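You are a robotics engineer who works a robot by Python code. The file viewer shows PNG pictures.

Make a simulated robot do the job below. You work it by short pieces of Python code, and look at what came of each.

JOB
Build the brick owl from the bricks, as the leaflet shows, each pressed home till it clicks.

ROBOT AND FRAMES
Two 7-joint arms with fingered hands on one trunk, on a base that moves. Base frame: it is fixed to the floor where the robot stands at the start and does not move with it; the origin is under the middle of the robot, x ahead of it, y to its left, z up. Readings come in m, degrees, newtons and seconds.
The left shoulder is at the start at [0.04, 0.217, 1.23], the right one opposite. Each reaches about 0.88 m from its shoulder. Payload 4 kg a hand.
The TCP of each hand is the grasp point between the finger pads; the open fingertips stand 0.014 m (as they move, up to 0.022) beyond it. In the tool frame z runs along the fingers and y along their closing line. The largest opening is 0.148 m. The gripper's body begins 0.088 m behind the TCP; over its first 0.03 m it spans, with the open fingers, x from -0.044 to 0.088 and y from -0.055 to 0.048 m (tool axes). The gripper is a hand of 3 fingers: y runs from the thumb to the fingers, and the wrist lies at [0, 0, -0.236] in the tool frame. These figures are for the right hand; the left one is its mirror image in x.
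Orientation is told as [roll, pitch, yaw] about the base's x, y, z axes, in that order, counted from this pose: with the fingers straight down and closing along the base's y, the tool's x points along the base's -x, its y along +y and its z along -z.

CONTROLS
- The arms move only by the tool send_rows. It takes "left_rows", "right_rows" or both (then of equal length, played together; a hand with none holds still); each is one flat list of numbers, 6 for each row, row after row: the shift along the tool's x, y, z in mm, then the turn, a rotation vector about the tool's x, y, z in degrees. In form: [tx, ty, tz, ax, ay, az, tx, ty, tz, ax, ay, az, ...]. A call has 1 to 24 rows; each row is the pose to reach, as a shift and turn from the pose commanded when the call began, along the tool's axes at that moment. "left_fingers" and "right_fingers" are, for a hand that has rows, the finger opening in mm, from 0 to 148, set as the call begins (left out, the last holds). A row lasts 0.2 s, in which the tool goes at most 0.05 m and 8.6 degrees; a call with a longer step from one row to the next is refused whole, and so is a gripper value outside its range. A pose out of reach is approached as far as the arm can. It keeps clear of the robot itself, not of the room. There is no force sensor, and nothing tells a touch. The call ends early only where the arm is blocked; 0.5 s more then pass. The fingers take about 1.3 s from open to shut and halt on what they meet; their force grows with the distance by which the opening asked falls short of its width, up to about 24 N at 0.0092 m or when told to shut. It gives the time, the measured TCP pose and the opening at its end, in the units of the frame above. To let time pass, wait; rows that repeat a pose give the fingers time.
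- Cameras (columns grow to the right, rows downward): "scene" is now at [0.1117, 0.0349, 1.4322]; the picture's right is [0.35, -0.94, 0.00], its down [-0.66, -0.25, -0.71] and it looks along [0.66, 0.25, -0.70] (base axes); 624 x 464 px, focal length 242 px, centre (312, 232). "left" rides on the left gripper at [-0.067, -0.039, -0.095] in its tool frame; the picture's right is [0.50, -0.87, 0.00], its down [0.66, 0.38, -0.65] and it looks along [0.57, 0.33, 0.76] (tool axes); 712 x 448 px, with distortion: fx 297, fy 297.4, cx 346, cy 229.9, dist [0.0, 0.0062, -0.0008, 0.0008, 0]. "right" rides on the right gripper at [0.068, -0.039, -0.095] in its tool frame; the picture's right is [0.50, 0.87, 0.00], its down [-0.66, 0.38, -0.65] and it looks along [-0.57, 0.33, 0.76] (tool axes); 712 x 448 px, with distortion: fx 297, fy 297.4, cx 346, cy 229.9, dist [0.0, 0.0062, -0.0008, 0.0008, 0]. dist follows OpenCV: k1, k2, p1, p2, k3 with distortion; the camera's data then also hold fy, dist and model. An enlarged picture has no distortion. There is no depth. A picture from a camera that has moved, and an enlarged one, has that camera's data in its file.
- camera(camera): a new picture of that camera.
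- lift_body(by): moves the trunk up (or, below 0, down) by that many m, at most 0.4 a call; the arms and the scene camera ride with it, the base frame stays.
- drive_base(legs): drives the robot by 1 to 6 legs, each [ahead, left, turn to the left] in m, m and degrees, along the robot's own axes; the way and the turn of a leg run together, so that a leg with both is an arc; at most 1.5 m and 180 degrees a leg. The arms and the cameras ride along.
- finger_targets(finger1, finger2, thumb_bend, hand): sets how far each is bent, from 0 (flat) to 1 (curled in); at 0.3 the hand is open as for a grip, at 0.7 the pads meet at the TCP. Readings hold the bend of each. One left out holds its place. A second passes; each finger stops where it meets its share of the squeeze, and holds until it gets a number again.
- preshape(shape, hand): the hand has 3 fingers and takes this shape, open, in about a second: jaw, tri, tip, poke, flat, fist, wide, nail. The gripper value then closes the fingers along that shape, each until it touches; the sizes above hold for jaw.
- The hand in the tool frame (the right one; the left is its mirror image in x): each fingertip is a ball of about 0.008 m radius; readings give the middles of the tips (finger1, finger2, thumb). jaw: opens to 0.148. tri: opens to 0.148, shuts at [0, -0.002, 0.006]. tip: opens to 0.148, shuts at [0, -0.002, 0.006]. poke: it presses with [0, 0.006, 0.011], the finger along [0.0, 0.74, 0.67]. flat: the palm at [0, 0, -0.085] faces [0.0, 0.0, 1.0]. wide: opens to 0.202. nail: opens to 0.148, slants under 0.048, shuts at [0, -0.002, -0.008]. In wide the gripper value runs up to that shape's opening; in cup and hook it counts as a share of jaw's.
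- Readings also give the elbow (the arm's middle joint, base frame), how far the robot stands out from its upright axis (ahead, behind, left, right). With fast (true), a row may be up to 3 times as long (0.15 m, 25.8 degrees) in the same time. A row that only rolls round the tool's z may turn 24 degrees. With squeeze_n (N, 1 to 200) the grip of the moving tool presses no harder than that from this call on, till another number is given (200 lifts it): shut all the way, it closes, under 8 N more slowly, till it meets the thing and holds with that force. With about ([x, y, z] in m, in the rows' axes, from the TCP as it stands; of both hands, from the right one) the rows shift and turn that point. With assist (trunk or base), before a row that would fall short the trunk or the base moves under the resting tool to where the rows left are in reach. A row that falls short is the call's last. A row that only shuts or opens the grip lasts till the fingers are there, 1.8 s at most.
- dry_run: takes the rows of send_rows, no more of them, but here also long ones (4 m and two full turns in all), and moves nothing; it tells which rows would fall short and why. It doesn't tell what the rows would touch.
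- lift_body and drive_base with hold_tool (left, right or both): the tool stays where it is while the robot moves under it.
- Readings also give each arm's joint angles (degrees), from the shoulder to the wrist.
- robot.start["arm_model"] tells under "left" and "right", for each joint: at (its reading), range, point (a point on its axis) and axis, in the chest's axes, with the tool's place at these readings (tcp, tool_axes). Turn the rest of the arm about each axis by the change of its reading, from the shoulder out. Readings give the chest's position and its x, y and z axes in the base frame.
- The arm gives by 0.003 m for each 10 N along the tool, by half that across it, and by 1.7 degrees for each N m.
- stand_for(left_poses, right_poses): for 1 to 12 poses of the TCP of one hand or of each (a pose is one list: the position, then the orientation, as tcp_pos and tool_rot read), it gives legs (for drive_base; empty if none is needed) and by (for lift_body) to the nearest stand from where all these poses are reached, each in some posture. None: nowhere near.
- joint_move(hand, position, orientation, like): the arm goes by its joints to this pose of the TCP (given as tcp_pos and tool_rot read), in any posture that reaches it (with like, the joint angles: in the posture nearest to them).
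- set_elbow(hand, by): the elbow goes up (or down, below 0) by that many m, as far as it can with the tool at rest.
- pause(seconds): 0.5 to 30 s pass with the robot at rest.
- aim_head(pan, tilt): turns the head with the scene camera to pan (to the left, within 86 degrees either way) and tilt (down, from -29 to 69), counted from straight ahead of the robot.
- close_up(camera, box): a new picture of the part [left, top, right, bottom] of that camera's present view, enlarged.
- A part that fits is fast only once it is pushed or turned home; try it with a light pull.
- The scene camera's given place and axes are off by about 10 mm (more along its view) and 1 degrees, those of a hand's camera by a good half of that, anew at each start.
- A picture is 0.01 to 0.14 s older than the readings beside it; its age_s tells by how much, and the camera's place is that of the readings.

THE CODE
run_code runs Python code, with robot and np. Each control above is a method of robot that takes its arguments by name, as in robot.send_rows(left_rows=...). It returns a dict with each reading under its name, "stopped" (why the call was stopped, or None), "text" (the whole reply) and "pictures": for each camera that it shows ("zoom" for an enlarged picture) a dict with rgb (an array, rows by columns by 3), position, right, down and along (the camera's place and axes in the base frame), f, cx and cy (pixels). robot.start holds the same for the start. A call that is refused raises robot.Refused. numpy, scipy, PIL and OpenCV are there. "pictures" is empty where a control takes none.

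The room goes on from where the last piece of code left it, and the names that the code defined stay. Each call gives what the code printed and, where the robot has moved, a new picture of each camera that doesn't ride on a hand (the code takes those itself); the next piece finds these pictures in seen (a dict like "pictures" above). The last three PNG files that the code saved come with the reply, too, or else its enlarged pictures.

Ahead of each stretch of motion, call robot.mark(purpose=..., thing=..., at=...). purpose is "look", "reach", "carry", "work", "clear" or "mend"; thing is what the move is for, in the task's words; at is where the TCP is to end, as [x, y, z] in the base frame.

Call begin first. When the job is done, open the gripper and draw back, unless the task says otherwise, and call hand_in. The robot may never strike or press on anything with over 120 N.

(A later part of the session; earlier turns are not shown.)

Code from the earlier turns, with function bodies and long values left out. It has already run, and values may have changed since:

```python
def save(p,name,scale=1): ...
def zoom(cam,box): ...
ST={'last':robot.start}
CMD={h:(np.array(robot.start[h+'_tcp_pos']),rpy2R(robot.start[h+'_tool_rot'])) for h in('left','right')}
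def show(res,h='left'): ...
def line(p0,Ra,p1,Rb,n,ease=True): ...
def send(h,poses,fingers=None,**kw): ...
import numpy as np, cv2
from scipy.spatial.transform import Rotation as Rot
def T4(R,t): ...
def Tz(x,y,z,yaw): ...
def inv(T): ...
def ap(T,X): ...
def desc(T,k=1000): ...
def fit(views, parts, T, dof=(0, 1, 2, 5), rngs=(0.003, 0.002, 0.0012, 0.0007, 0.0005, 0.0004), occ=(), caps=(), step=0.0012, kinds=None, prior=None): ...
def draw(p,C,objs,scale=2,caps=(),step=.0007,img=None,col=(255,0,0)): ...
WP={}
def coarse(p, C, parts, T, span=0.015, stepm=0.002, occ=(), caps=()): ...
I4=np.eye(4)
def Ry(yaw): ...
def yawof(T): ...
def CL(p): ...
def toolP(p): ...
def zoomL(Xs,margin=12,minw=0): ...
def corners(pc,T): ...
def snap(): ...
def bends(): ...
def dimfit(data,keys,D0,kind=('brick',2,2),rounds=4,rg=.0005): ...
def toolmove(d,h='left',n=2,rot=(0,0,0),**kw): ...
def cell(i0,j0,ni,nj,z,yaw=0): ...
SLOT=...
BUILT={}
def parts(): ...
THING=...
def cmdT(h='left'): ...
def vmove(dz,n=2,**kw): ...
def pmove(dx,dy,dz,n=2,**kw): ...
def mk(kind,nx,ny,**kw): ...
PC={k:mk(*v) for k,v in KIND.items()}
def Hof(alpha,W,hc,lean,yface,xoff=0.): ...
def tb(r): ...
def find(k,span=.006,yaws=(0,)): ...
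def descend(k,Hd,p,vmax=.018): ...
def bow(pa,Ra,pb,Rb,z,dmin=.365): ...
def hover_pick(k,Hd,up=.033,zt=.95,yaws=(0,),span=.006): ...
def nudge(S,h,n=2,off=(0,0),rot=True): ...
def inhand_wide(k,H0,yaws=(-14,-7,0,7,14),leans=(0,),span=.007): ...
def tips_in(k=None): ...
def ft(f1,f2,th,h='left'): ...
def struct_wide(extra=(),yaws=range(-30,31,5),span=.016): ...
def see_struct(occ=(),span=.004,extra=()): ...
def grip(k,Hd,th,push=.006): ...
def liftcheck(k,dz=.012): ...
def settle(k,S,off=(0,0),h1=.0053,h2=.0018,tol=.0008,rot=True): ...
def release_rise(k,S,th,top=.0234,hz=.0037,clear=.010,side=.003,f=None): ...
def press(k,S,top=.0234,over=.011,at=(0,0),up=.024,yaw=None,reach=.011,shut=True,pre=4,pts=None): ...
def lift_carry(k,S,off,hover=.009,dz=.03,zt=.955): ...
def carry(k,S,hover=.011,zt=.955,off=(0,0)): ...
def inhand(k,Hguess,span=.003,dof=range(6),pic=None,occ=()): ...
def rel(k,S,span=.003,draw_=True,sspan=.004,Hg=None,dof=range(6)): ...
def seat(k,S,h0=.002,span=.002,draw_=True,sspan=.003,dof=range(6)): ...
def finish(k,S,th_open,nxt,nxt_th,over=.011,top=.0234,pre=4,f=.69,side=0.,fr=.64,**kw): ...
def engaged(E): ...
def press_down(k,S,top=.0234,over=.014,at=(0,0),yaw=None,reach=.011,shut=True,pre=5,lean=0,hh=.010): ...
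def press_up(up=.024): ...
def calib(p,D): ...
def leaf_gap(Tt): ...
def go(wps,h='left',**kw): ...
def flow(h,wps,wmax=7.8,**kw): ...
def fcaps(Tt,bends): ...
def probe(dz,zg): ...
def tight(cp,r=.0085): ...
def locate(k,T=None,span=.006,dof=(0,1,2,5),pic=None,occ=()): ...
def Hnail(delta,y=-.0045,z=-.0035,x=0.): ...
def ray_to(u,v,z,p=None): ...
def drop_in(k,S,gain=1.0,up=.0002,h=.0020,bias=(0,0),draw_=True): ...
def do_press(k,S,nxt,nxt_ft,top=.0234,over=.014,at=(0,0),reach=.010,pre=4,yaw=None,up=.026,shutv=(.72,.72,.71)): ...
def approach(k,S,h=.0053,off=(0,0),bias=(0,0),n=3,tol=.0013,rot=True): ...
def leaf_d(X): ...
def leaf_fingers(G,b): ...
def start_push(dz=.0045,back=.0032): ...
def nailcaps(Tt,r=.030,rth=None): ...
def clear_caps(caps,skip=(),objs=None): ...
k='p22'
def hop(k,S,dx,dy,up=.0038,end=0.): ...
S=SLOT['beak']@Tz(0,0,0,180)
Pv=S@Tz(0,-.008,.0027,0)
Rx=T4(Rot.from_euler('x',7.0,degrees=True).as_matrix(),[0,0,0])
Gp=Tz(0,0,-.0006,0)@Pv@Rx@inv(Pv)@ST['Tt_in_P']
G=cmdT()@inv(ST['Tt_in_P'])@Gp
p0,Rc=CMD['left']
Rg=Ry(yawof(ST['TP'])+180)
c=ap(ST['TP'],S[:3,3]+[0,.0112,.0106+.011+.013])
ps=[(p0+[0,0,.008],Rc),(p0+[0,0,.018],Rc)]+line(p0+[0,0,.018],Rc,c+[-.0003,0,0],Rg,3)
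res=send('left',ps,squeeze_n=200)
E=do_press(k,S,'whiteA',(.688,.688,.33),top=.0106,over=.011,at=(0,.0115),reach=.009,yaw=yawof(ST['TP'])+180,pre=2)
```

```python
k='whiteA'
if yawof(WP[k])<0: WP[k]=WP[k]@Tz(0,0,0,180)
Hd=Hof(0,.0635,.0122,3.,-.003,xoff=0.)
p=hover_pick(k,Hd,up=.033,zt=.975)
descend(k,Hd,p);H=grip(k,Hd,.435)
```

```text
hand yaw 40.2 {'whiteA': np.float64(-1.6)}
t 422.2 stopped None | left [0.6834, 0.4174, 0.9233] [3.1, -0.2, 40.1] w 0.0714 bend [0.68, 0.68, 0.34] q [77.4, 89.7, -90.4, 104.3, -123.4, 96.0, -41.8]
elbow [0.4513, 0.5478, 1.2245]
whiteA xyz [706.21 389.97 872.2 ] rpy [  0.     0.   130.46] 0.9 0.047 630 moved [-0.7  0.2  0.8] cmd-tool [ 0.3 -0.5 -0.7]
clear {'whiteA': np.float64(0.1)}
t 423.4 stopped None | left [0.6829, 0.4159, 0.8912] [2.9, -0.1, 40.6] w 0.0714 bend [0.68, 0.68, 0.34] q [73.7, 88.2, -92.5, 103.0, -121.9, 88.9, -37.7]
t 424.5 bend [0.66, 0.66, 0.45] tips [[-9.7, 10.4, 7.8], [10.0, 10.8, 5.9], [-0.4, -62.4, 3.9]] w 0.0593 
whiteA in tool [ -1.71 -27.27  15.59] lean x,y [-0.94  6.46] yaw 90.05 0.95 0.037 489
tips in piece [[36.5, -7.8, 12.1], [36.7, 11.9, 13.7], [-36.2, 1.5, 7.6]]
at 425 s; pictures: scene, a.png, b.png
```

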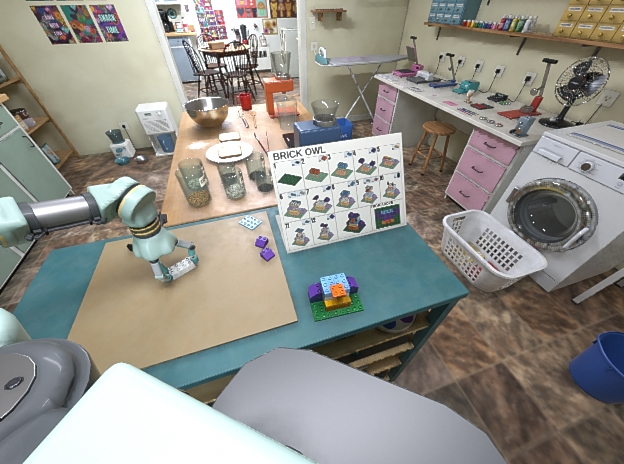

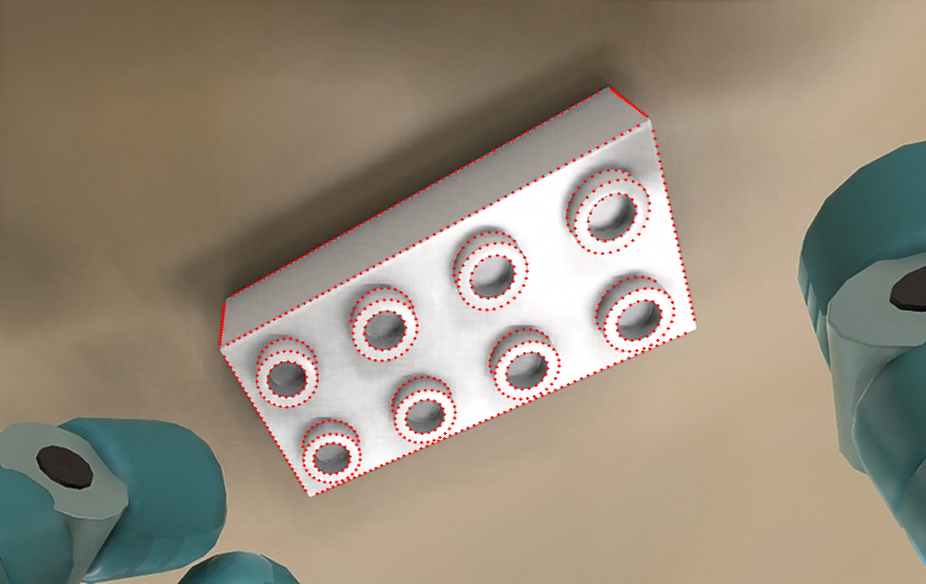

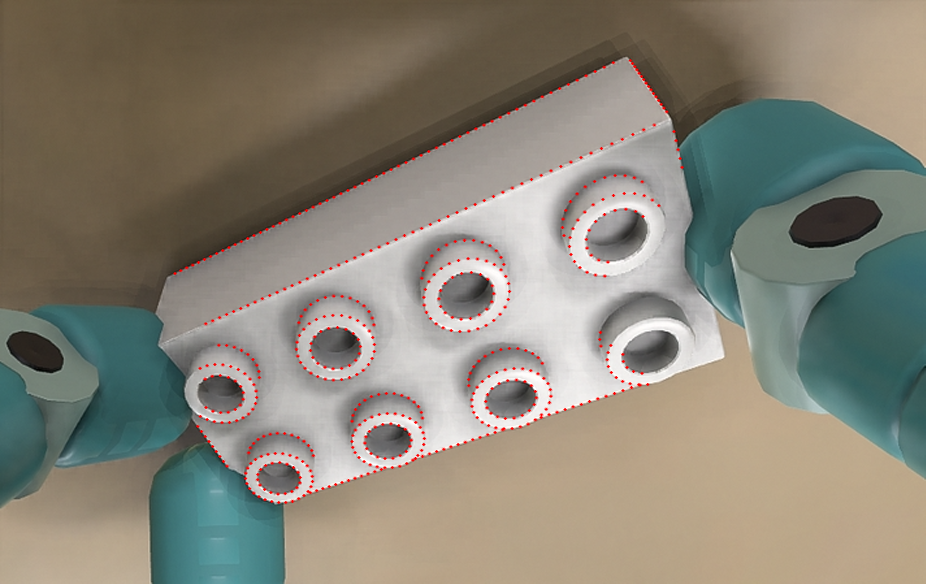

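```python
S=SLOT['w2']@Tz(0,0,0,180)
E=lift_carry(k,S,off=(0,.004),hover=.010,dz=.03,zt=.985)
E=approach(k,S,h=.0056,n=3,off=(0,.0006),tol=.0013)
```

```text
cmd z 919.8 t 425.5 stopped None | left [0.6837, 0.4162, 0.9214] [2.9, -0.2, 40.6] w 0.0592 bend [0.67, 0.67, 0.41] q [76.1, 89.4, -89.6, 104.4, -123.2, 95.5, -40.8]
[[-0.01, 0.0072, 0.0061], [0.0094, 0.0064, 0.0072], [-0.0007, -0.0663, 0.0057]]
whiteA in tool [ -2.26 -30.56  16.81] lean x,y [0.65 4.66] yaw 89.64 0.95 0.043 517
tips in piece [[36.8, -7.7, 13.7], [36.0, 11.7, 12.7], [-36.5, 1.2, 8.2]]
t 429.4 stopped None | left [0.614, 0.002, 0.9576] [4.8, 0.6, 12.9] w 0.0595 bend [0.67, 0.67, 0.44] q [84.9, 33.5, -90.0, 114.7, -130.3, 114.0, -11.6]
elbow [0.6516, 0.2653, 1.2027]
whiteA in tool [ -2.2  -28.62  15.49] lean x,y [-0.24  5.95] yaw 89.61 0.91 0.052 489
  plate xyz [605.69 -31.81 869.4 ] rpy [  0.12  -0.18 -77.33] 0.75 | piece vs slot xyz [ 2.81 -1.12 12.21] rpy [ 0.94  1.   -0.06] | cmd-tool [ 1.3  1.6 -1.2]
tips in piece [[38.0, -7.3, 14.3], [37.8, 11.8, 13.5], [-36.2, 2.8, 8.2]]
t 430.3 stopped None | left [0.6151, -0.0001, 0.9512] [5.7, -0.2, 12.9] w 0.0595 bend [0.67, 0.67, 0.44] q [84.8, 32.3, -91.2, 113.8, -131.2, 114.2, -11.2]
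whiteA in tool [ -2.21 -28.65  15.43] lean x,y [-0.33  6.02] yaw 89.69 0.91 0.049 490
  plate xyz [606.02 -31.3  868.41] rpy [  0.17  -0.07 -77.35] 0.74 | piece vs slot xyz [ 0.6  -1.68  5.79] rpy [0.31 0.2  0.02] | cmd-tool [ 0.   0.3 -0.4]
whiteA in tool [ -2.21 -28.65  15.43] lean x,y [-0.39  6.02] yaw 89.68 0.92 0.049 490
  plate xyz [606.01 -31.3  868.41] rpy [  0.17  -0.07 -77.35] 0.74 | piece vs slot xyz [ 0.59 -1.67  5.79] rpy [0.36 0.19 0.01] | cmd-tool [ 0.   0.3 -0.4]
tips in piece [[38.0, -7.3, 14.4], [37.9, 11.8, 13.5], [-36.2, 2.9, 8.1]]
at 430 s; pictures: scene, a.png, b.png
```

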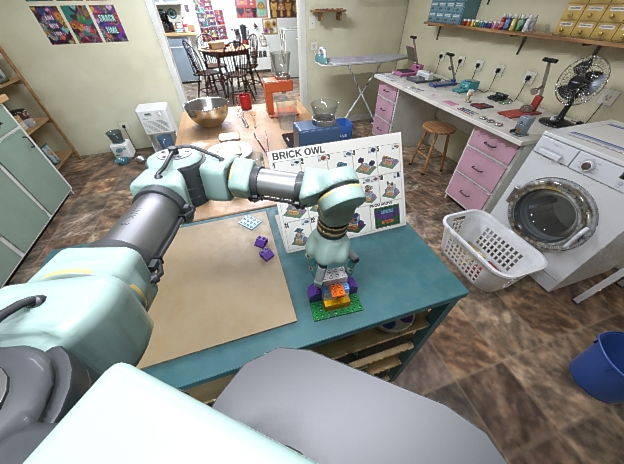

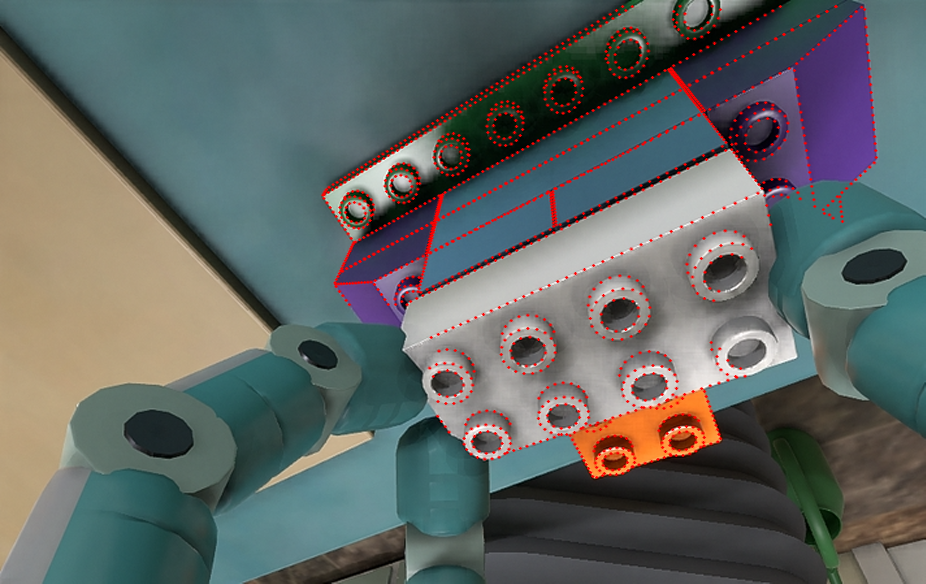

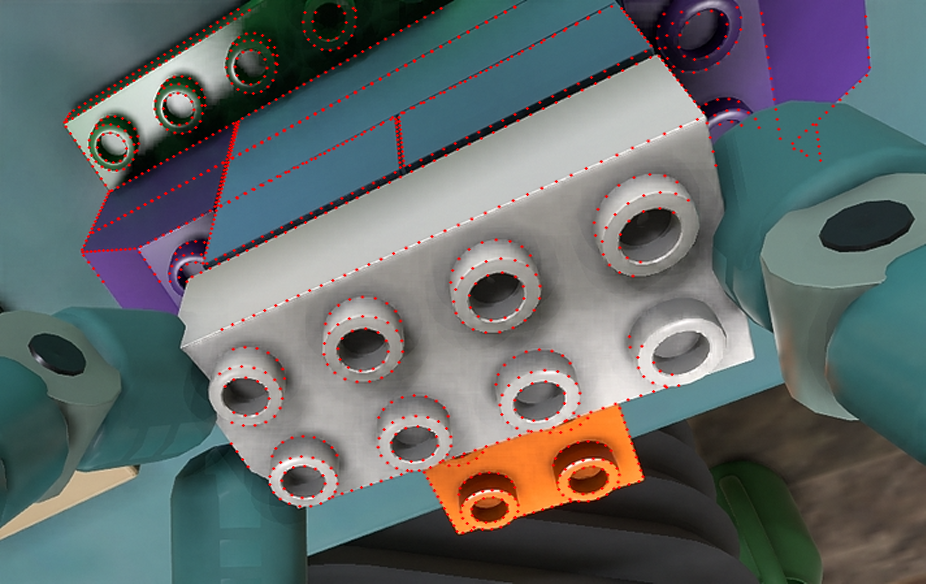

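```python
E=drop_in(k,S,up=0.,h=.002);tips_in()
```

```text
t 431.2 stopped None | left [0.6131, -0.0017, 0.9495] [5.6, -0.2, 12.9] w 0.0593 bend [0.67, 0.67, 0.44] q [84.5, 32.0, -91.3, 113.7, -131.4, 114.0, -10.9]
whiteA in tool [ -2.26 -28.6   15.34] lean x,y [-0.26  5.96] yaw 89.66 0.93 0.05 490
  plate xyz [606.27 -31.46 869.2 ] rpy [  0.12  -0.2  -77.41] 0.77 | piece vs slot xyz [ 0.01 -0.23  3.67] rpy [0.16 0.01 0.01] | cmd-tool [-0.5  0.3 -2.7]
engaged True
tips in piece [[38.0, -7.3, 14.2], [37.8, 11.8, 13.4], [-36.2, 2.9, 8.0]]
at 431 s; pictures: scene, a.png, b.png
```

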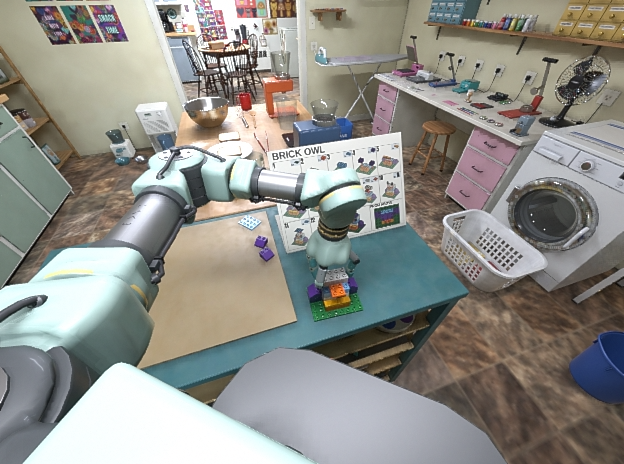

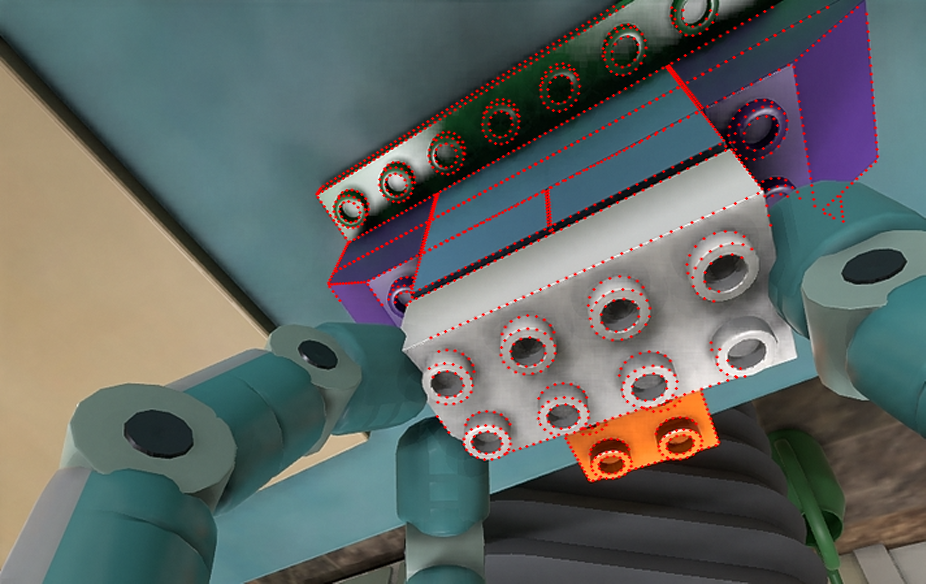

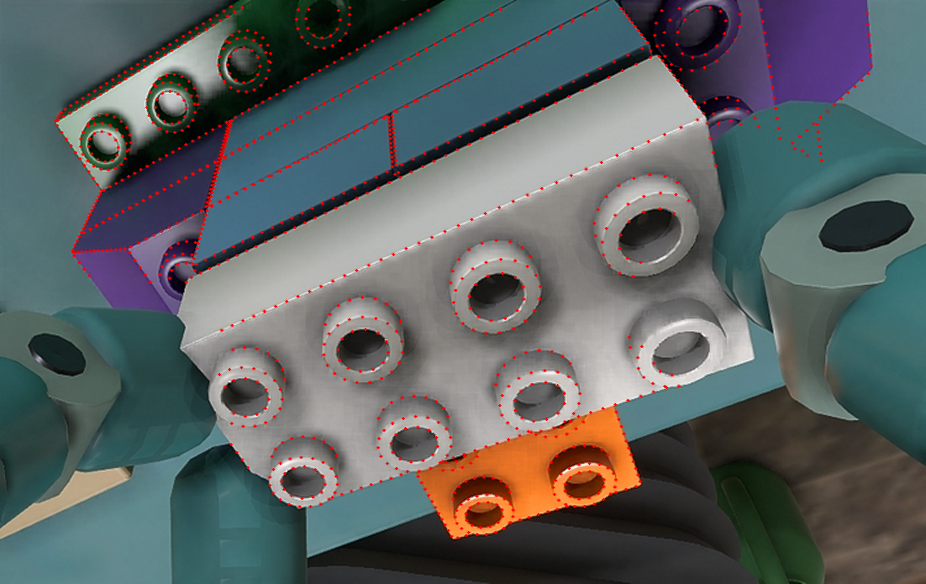

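```python
start_push(.0035,.004)
release_rise(k,S,.36,top=.0234,side=0.,f=.65,clear=.012)
E=seat(k,S,.003,draw_=False)
assert np.abs(E[:2,3]).max()<.0005 and E[2,3]<.0038
ft(.72,.72,.71)
press_down(k,S,top=.0234,over=.016,at=(.002,0),reach=.010,shut=False,pre=4,hh=.009,yaw=yawof(ST['TP'])+90)
def up_nail(nxt,w):
    p0,Rc=CMD['left'];c=ST['pressc'];z0=p0[2]-c[2]
    res=send('left',[(np.r_[p0[:2],c[2]+z],Rc) for z in(z0*.55,.001,.008)]);show(res)
    robot.mark(purpose='reach',thing=THING[nxt],at=[float(x) for x in WP[nxt][:3,3]+[0,0,.015]])
    res=send('left',[(np.r_[p0[:2],c[2]+z],Rc) for z in(.014,.019,.022,.024)],fingers=w);show(res);print(res['left_shape'],res['left_fingertips'])
up_nail('blk2',24)
E=seat(k,S,0.,span=.001)
```

```text
t 432.3 stopped None | left [0.6144, -0.0012, 0.9487] [5.3, -0.3, 12.9] w 0.0593 bend [0.67, 0.67, 0.44] q [84.3, 32.3, -91.2, 114.0, -131.5, 113.7, -10.7]
t 433.5 bend [0.65, 0.65, 0.37] tips [[-14.8, 9.0, 6.1], [15.6, 8.7, 7.0], [-0.1, -73.8, 6.3]] w 0.0697 
t 434.9 stopped None | left [0.6136, -0.001, 0.9766] [5.9, -0.2, 12.8] w 0.069 bend [0.65, 0.65, 0.37] q [87.8, 32.2, -90.2, 114.4, -128.8, 116.2, -11.7]
  plate xyz [606.76 -33.56 869.86] rpy [  0.1   -0.23 -78.  ] 0.8 | whiteA vs slot xyz [ 0.04 -0.17  3.07] rpy [-0.32  0.22 -0.06] 0.91 617 | tcp vs slot [30.2  2.8 49.2] | cmd-tool [ 0.1 -0.8  0.4]
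t 436.2 bend [0.71, 0.71, 0.7] tips [[-6.7, 2.6, 5.2], [6.4, 3.8, 4.9], [-0.2, -8.9, 6.6]] w 0.0 
t 438.7 stopped None | left [0.6221, -0.032, 0.9598] [-0.5, -0.4, 12.2] w 0.0 bend [0.71, 0.71, 0.7] q [83.9, 31.0, -88.3, 111.8, -131.3, 109.7, -10.8]
[[-0.006, 0.0015, 0.0039], [0.0049, 0.0019, 0.0038], [-0.0002, -0.0089, 0.0066]]
t 439.9 stopped None | left [0.6227, -0.0309, 0.97] [0.0, 0.0, 12.2] w 0.0 bend [0.71, 0.71, 0.7] q [85.3, 31.0, -88.1, 112.2, -130.0, 110.9, -10.9]
t 441.4 stopped None | left [0.6232, -0.0323, 0.9854] [0.1, 0.0, 12.2] w 0.0249 bend [0.71, 0.71, 0.56] q [87.2, 30.9, -87.5, 112.0, -128.6, 112.1, -11.6]
nail [[-0.0155, 0.0081, -0.0103], [0.0146, 0.0078, -0.0101], [0.0, -0.0208, -0.009]]
  plate xyz [606.69 -34.74 868.02] rpy [  0.1   -0.21 -77.97] 0.82 | whiteA vs slot xyz [-0.11 -0.11 -0.02] rpy [0.43 0.17 0.05] 0.92 508 | tcp vs slot [-3.6 -0.4 57.7] | cmd-tool [-0.6  1.9  1.2]
at 441 s; pictures: scene, a.png, b.png
```

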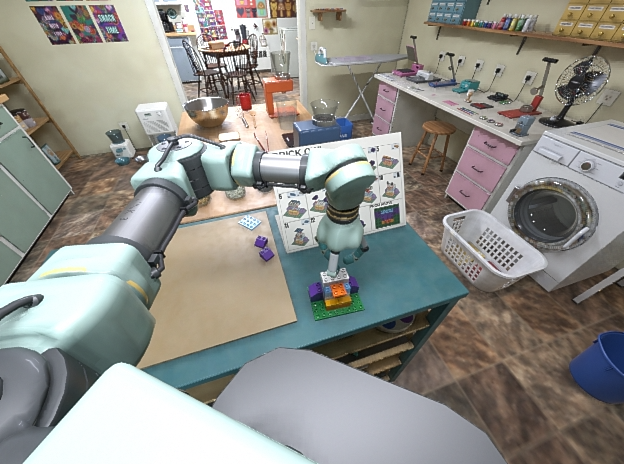

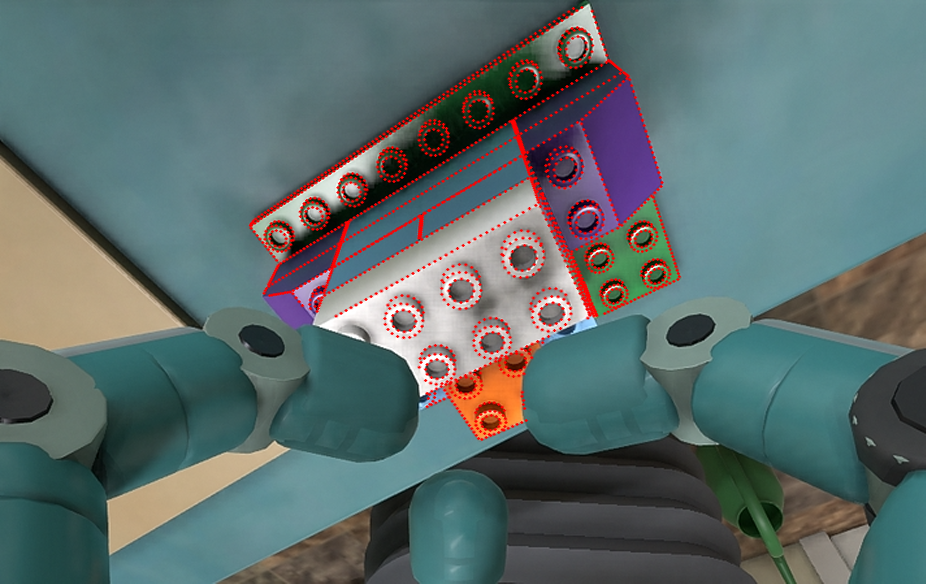

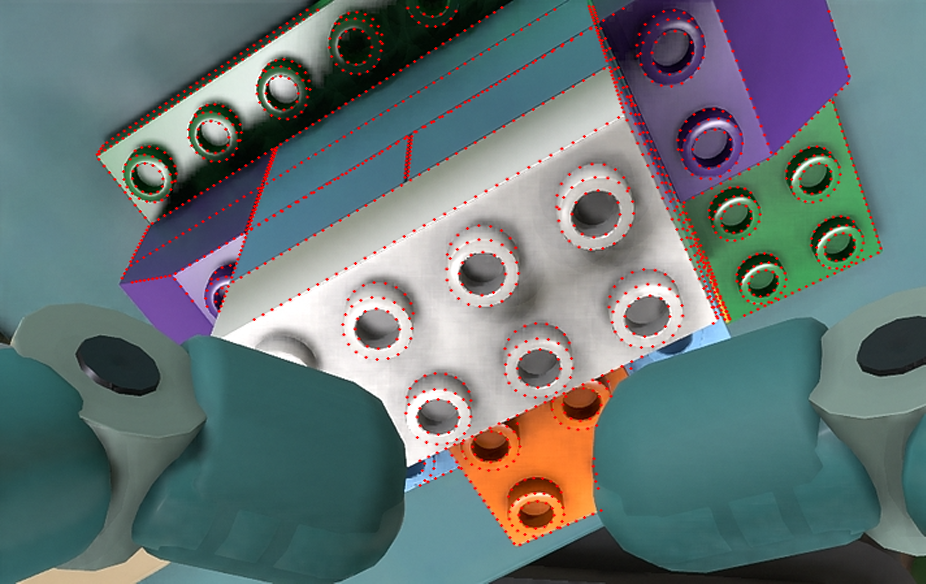

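```python
BUILT[k]=S.copy();k='blk2'
WP[k]=Tz(WP[k][0,3],WP[k][1,3],WP[k][2,3],-20)
Hd=Hnail(0,y=-.0015,z=.0138)
p=hover_pick(k,Hd,up=.024,zt=.985,span=.005)
save(ST['lpic']['rgb'],'b.png')
```

```text
hand yaw -20.0 {'blk2': np.float64(7.6)}
t 446.3 stopped None | left [0.7863, 0.5351, 0.9105] [0.1, -0.1, -19.9] w 0.023 bend [0.69, 0.69, 0.57] q [79.8, 78.8, -95.3, 58.5, -110.3, 90.1, -135.6]
elbow [0.5094, 0.5084, 1.2118]
blk2 xyz [786.27 532.59 872.17] rpy [  0.   0. -20.] 0.84 0.053 156 moved [-0.1 -0.8  0.4] cmd-tool [ 0.8 -0.1 -0.6]
at 446 s; pictures: scene, a.png, b.png
```

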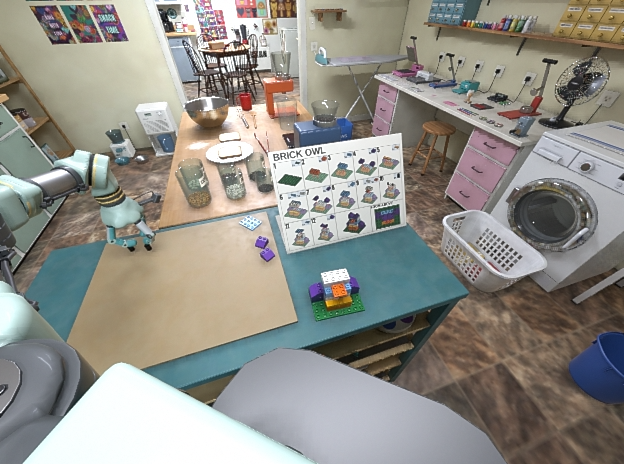

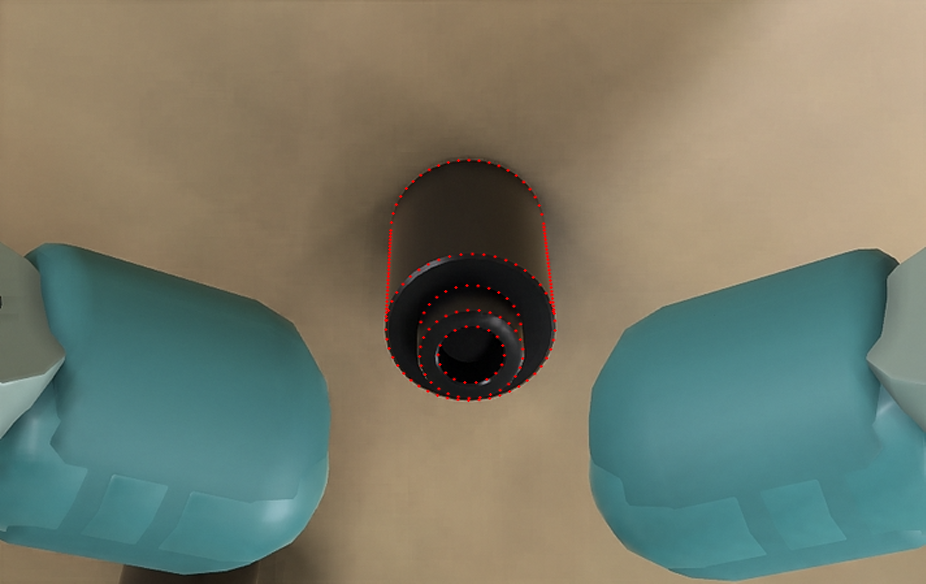

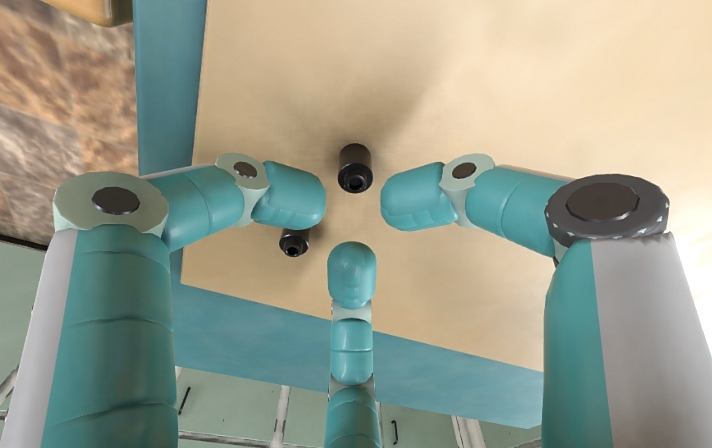

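```python
print(ST['last']['left_fingertips'])
descend(k,Hd,p,vmax=.014)
snap();H,inf,p=inhand(k,Hd,span=.003,dof=(0,1,2));ST['H']=H;tips_in();print('world',desc(toolP(p)@H))
save(draw(p,CL(p),[(PC[k],toolP(p)@H)],step=.001,scale=1.3),'b.png')
```

```text
[[-0.0168, 0.0095, -0.0078], [0.0168, 0.0102, -0.008], [-0.0005, -0.0192, -0.0074]]
clear {'blk2': np.float64(7.1)}
t 447.7 stopped None | left [0.786, 0.5343, 0.8854] [0.1, -0.2, -19.9] w 0.023 bend [0.69, 0.69, 0.57] q [75.9, 77.5, -95.1, 56.8, -107.0, 85.8, -134.6]
blk2 in tool [-1.11  0.24 14.5 ] lean x,y [-0. -0.] yaw 0.0 0.95 0.065 149
tips in piece [[15.7, 9.3, 22.3], [-17.9, 10.0, 22.5], [-0.6, -19.4, 21.9]]
world xyz [787.6  532.99 872.09] rpy [  0.16  -0.1  -19.88]
at 448 s; pictures: scene, b.png
```

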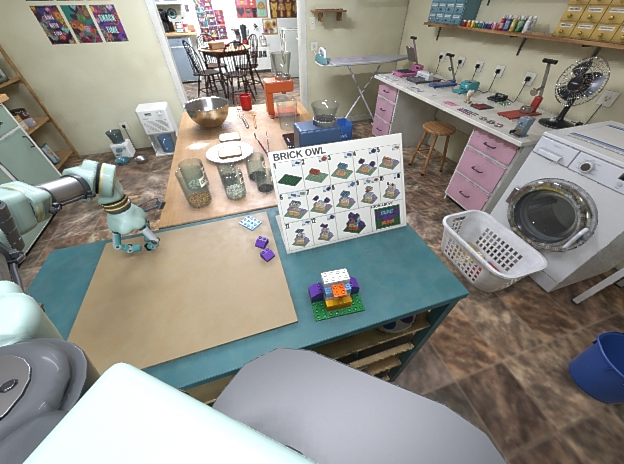

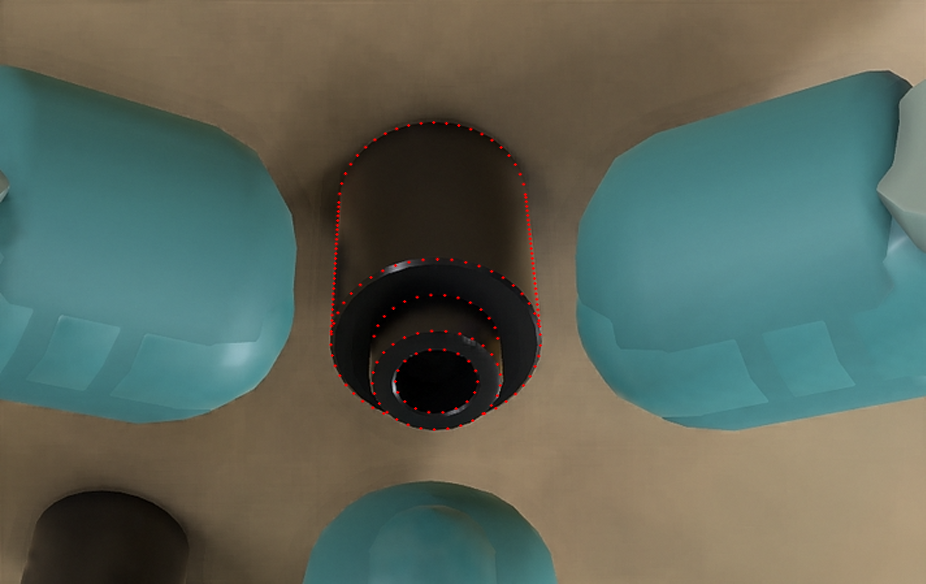

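```python
show(toolmove([-.0011,.0002,-.0007],n=1))
p0,Rc=CMD['left']
res=send('left',[(p0,Rc)],fingers=0,squeeze_n=6);show(res);print(res['left_fingertips'])
snap();H,inf,p=inhand(k,Hnail(0,y=0,z=.015),span=.002,dof=range(6));ST['H']=H;tips_in()
t=ap(inv(H),np.array(res['left_fingertips']));print('r',np.round(np.hypot(t[:,0],t[:,1])*1e3,1))
save(draw(p,CL(p),[(PC[k],toolP(p)@H)],step=.001,scale=1.3),'b.png')
```

```text
t 448.3 stopped None | left [0.7869, 0.5362, 0.886] [0.1, -0.1, -19.9] w 0.023 bend [0.69, 0.69, 0.57] q [75.9, 77.2, -95.1, 56.1, -106.9, 85.9, -135.1]
t 449.5 stopped None | left [0.787, 0.5361, 0.8863] [0.1, -0.1, -19.9] w 0.0089 bend [0.72, 0.73, 0.61] q [76.0, 77.2, -95.1, 56.1, -107.0, 86.0, -135.0]
[[-0.0122, 0.0058, -0.0086], [0.0111, 0.0065, -0.0084], [-0.0002, -0.0125, -0.0079]]
blk2 in tool [-1.03  0.08 14.65] lean x,y [0.06 0.38] yaw 0.0 0.91 0.028 68
tips in piece [[11.2, 5.6, 23.3], [-12.1, 6.3, 23.1], [-0.8, -12.7, 22.5]]
r [12.5 13.6 12.8]
at 450 s; pictures: scene, b.png
```

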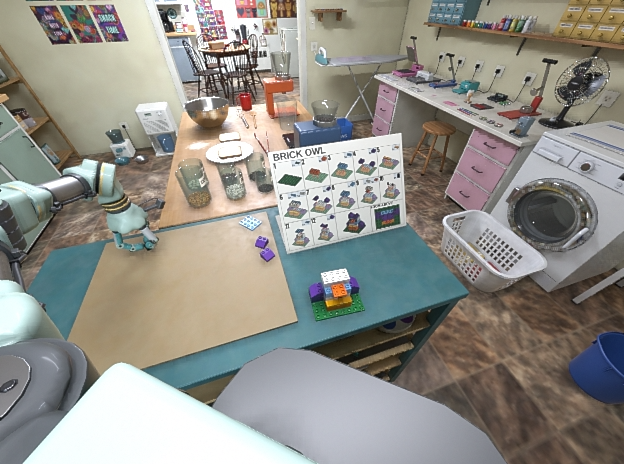

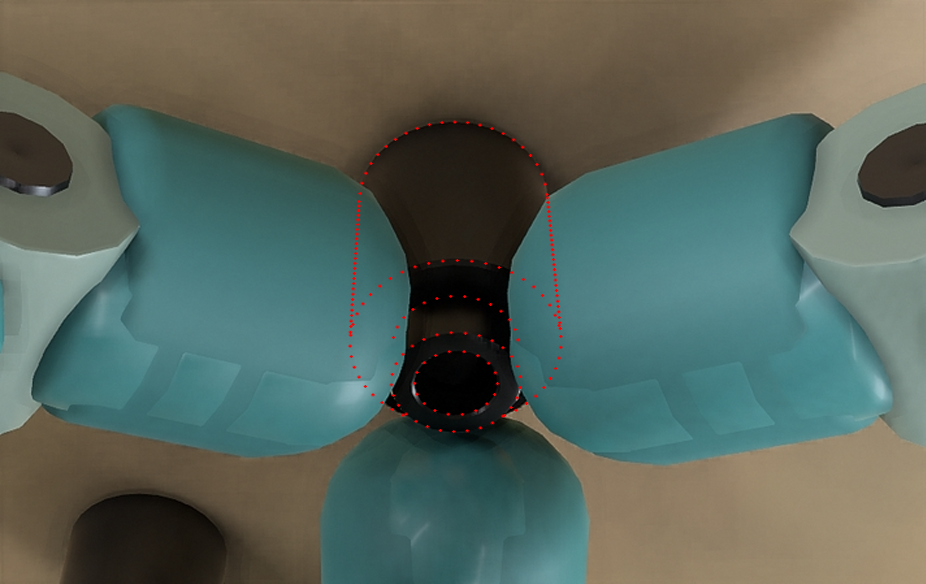

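```python
S=SLOT['eyeR']@Tz(0,0,0,6)
robot.mark(purpose='carry',thing=THING[k],at=[float(x) for x in (ST['TP']@S@inv(ST['H']))[:3,3]])
res=vmove(.008,n=2);print(res['left_fingertips'])
snap();H,inf,p=inhand(k,ST['H'],span=.003)
t=ap(inv(H),np.array(res['left_fingertips']));print('r',np.round(np.hypot(t[:,0],t[:,1])*1e3,1),np.round(t[:,2]*1e3,1),'world',desc(toolP(p)@H))
save(draw(p,CL(p),[(PC[k],toolP(p)@H)],step=.001,scale=1.3),'b.png')
```

```text
cmd z 894.0 t 450.5 stopped None | left [0.788, 0.5341, 0.8965] [0.2, -0.2, -19.9] w 0.009 bend [0.72, 0.73, 0.61] q [77.3, 77.7, -95.0, 57.0, -108.3, 87.5, -135.1]
[[-0.0121, 0.0072, -0.0075], [0.0111, 0.0065, -0.0084], [-0.0002, -0.0125, -0.0079]]
blk2 in tool [-1.01  0.15 14.46] lean x,y [-0.08  0.3 ] yaw 0.0 0.88 0.027 76
r [13.1 13.7 12.8] [22.  22.9 22.3] world xyz [789.   533.21 879.71] rpy [ -0.1   -0.06 -19.91]
at 451 s; pictures: scene, b.png
```

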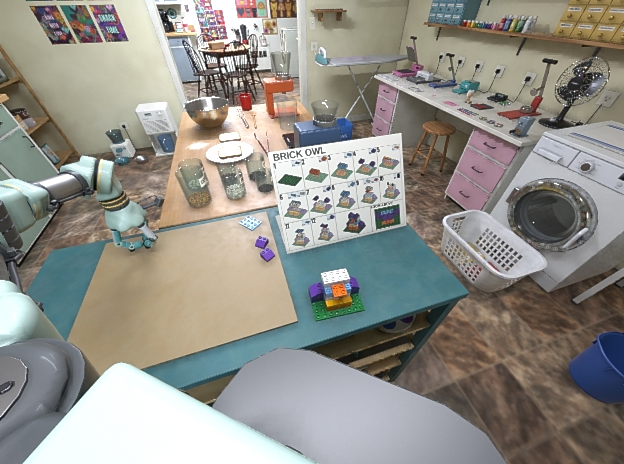

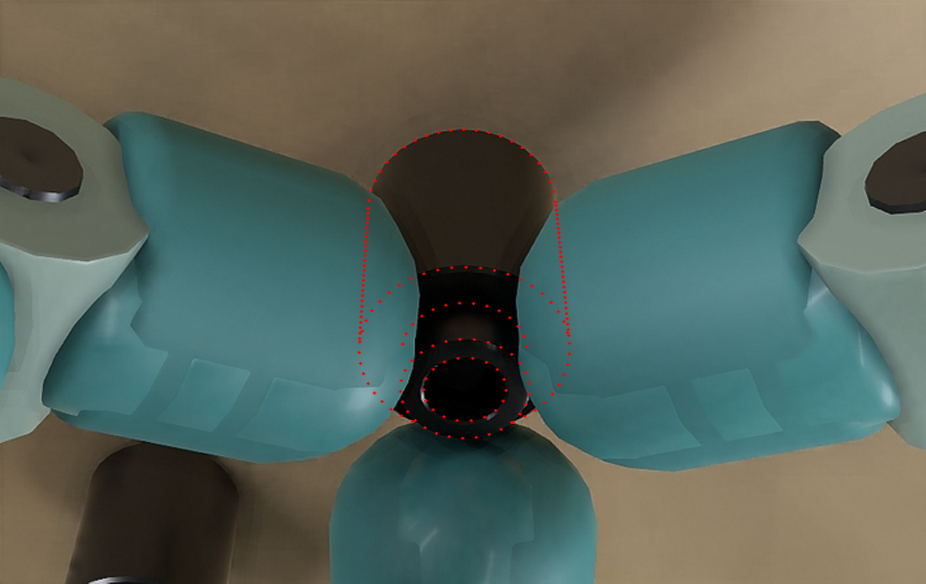

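```python
ST['H']=H
ST['last']=robot.pause(seconds=1.5);print(ST['last']['left_fingertips'],ST['last']['left_gripper_width'])
snap();H,inf,p=inhand(k,ST['H'],span=.002)
save(draw(p,CL(p),[(PC[k],toolP(p)@H)],step=.001,scale=1.3),'b.png')
```

```text
[[-0.0119, 0.0057, -0.0079], [0.01, 0.0053, -0.0083], [-0.0002, -0.0125, -0.0079]] 0.0095
blk2 in tool [-0.85  0.23 14.34] lean x,y [-1.43 -0.64] yaw 0.01 0.94 0.032 65
at 452 s; pictures: scene, b.png
```

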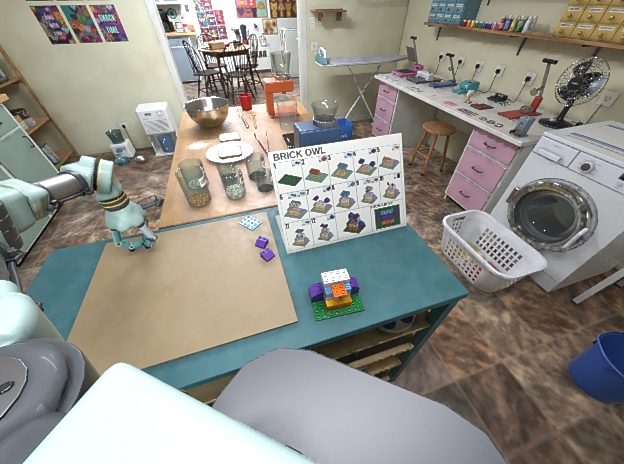

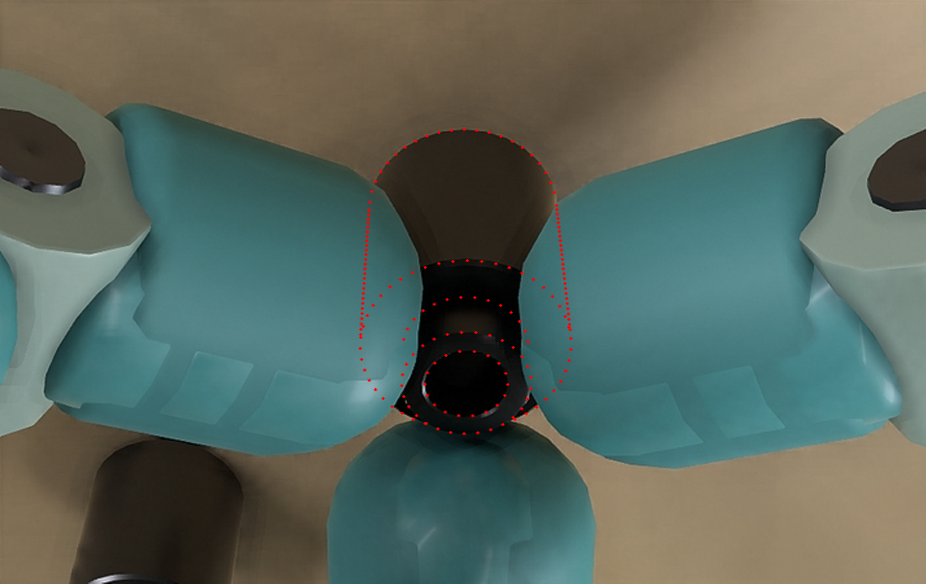

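```python
ST['H']=H
carry(k,S,hover=.011,zt=.99,off=(.002,-.004))
E=rel(k,S,span=.002,sspan=.004);tips_in()
```

```text
t 457.0 stopped None | left [0.5992, -0.0603, 0.953] [-0.3, -1.4, -71.6] w 0.0096 bend [0.72, 0.73, 0.61] q [87.4, 26.8, -94.1, 112.8, -126.8, 102.0, -85.2]
elbow [0.6551, 0.2224, 1.2134]
blk2 in tool [-1.96  0.94 13.8 ] lean x,y [ 1.24 -3.99] yaw -0.13 0.92 0.042 66
  plate xyz [607.46 -34.5  869.09] rpy [ -0.32  -0.13 -78.14] 0.83 | piece vs slot xyz [ 2.9  -3.45 12.99] rpy [ 3.94 -2.68  0.23] | cmd-tool [-1.6 -0.3 -1.6]
tips in piece [[9.4, 6.8, 21.4], [-12.9, 6.4, 21.8], [-1.3, -11.9, 22.6]]
at 457 s; pictures: scene, a.png, b.png
```

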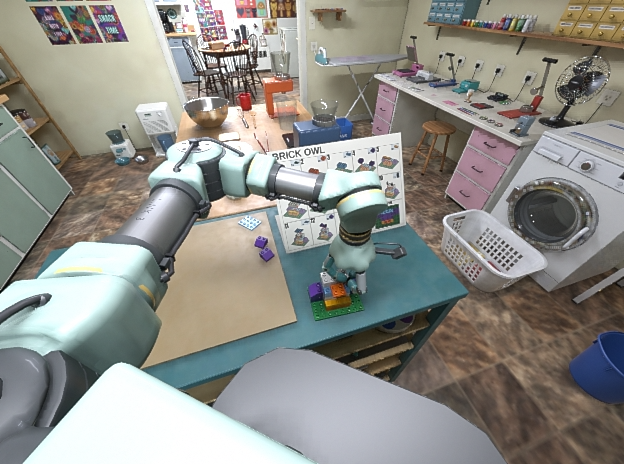

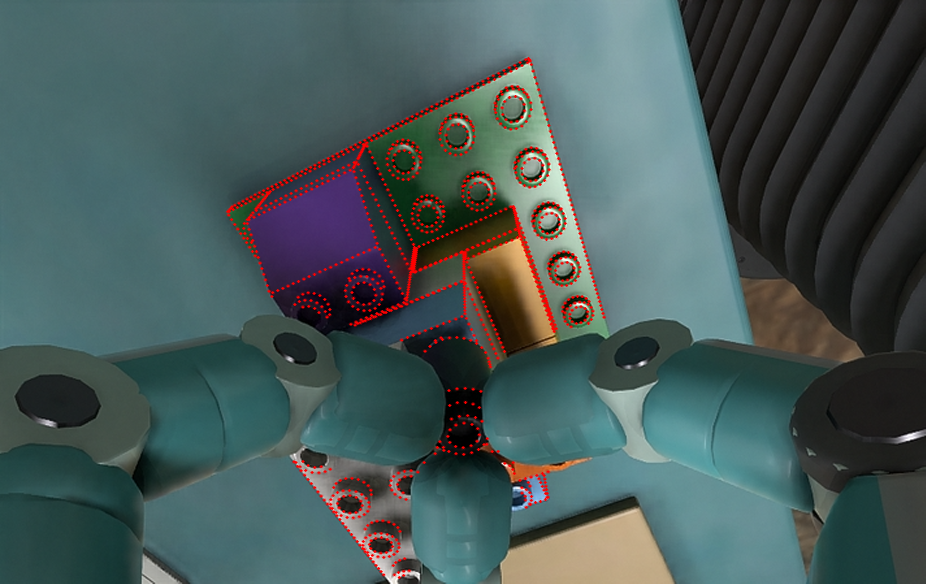

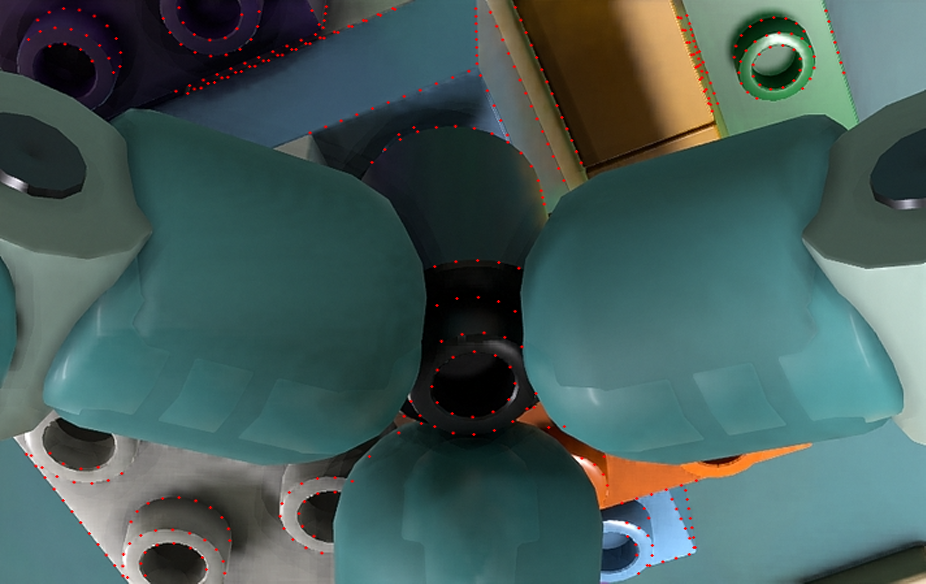

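```python
def locate(k,T=None,span=.006,dof=(0,1,2,5),pic=None,occ=()):
    T=WP[k] if T is None else T;p=pic or zoomL(corners(PC[k],T),18);C=CL(p);caps=fcaps(toolP(p),bends());small=k.startswith('tile') or k.startswith('blk')
    if small and ST['last']['left_shape']=='nail': caps=tight(caps,.0108)
    if span: T=coarse(p,C,[(PC[k],I4)],T,span=span,caps=caps,occ=occ)
    if PC[k].kind=='round': dof=[d for d in dof if d!=5]
    T,inf=fit([(p,C)],[(PC[k],I4)],T,dof=dof,rngs=(.002,.0012,.0007,.0005,.0004,.0004)+((.0003,.0003) if small else ()),caps=caps,occ=occ,step=.0004 if small else .0012)
    return T,inf,p
for i in range(3):
    snap();Hh,inf,p=inhand(k,ST['H'],span=0)
pp=p;im=np.clip((p['rgb']/255.)**.55*255,0,255).astype(np.uint8);q=dict(p,rgb=im)
save(draw(q,CL(p),[(PC[k],toolP(p)@Hh)],step=.001,scale=1.3),'b.png')
save(zoom('scene',[322,266,374,305])['rgb'],'c.png')
```

```text
blk2 in tool [-1.77  1.02 14.18] lean x,y [ 1.54 -3.85] yaw -0.13 0.77 0.052 266
blk2 in tool [-1.15  1.33 15.62] lean x,y [ 3.1  -2.97] yaw -0.08 0.77 0.041 266
blk2 in tool [-1.16  1.33 15.61] lean x,y [ 3.09 -2.99] yaw -0.08 0.77 0.043 266
at 457 s; pictures: b.png, c.png
```

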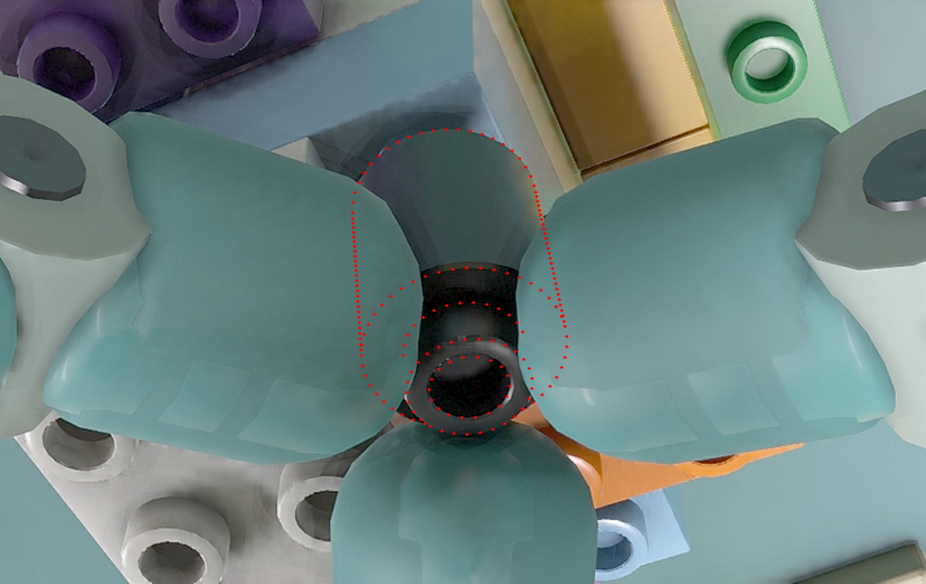

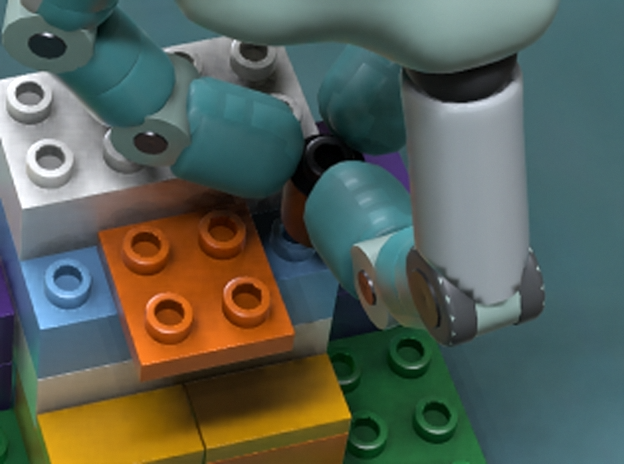

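```python
_inhand=inhand
def inhand(k,Hguess,span=.003,dof=range(6),pic=None,occ=()):
    H,inf,p=_inhand(k,Hguess,span=span,dof=dof,pic=pic,occ=occ)
    if k.startswith('blk') and ST.get('zr'):
        o=(inv(toolP(p))@CL(p))[:3,3];b=H[:3,3];t=b+H[:3,2]*.0234
        b2=o+(b-o)*(ST['zr']-o[2])/(b[2]-o[2]);t2=o+(t-o)*(ST['zr']-.0233-o[2])/(t[2]-o[2]);ax=(t2-b2)/np.linalg.norm(t2-b2)
        R=Rot.align_vectors([ax],[H[:3,2]])[0].as_matrix()@H[:3,:3];H=T4(R,b2)
        print('   pinned',np.round(b2*1e3,2),np.round(np.degrees(ax[:2]),2))
    return H,inf,p
ST['zr']=.0144
E=rel(k,S,span=0,sspan=.002,draw_=False)
nudge(S,.0072,n=3,off=(.0004,-.0005));E=rel(k,S,span=.001,sspan=.003)
```

```text
blk2 in tool [-1.15  1.33 15.63] lean x,y [ 3.11 -2.97] yaw -0.08 0.76 0.042 266
   pinned [-1.85  0.95 14.4 ] [ 2.67 -3.15]
  plate xyz [607.46 -34.5  869.09] rpy [ -0.32  -0.14 -78.14] 0.83 | piece vs slot xyz [ 2.81 -3.44 12.39] rpy [ 3.1  -4.11  0.31] | cmd-tool [-1.6 -0.3 -1.6]
t 458.0 stopped None | left [0.604, -0.0595, 0.9477] [-3.7, 2.7, -72.2] w 0.0104 bend [0.73, 0.72, 0.6] q [87.1, 25.7, -94.8, 107.2, -122.1, 103.0, -90.9]
blk2 in tool [-2.    0.2  13.89] lean x,y [ 3.46 -0.01] yaw -0.08 0.79 0.024 249
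   pinned [-1.71  0.35 14.4 ] [3.79 0.16]
  plate xyz [606.95 -34.28 868.65] rpy [ -0.5    0.17 -78.02] 0.83 | piece vs slot xyz [ 0.8  -1.72  6.25] rpy [-3.37 -1.32 -0.06] | cmd-tool [-1.1  0.6 -0.1]
at 458 s; pictures: scene, a.png, b.png
```

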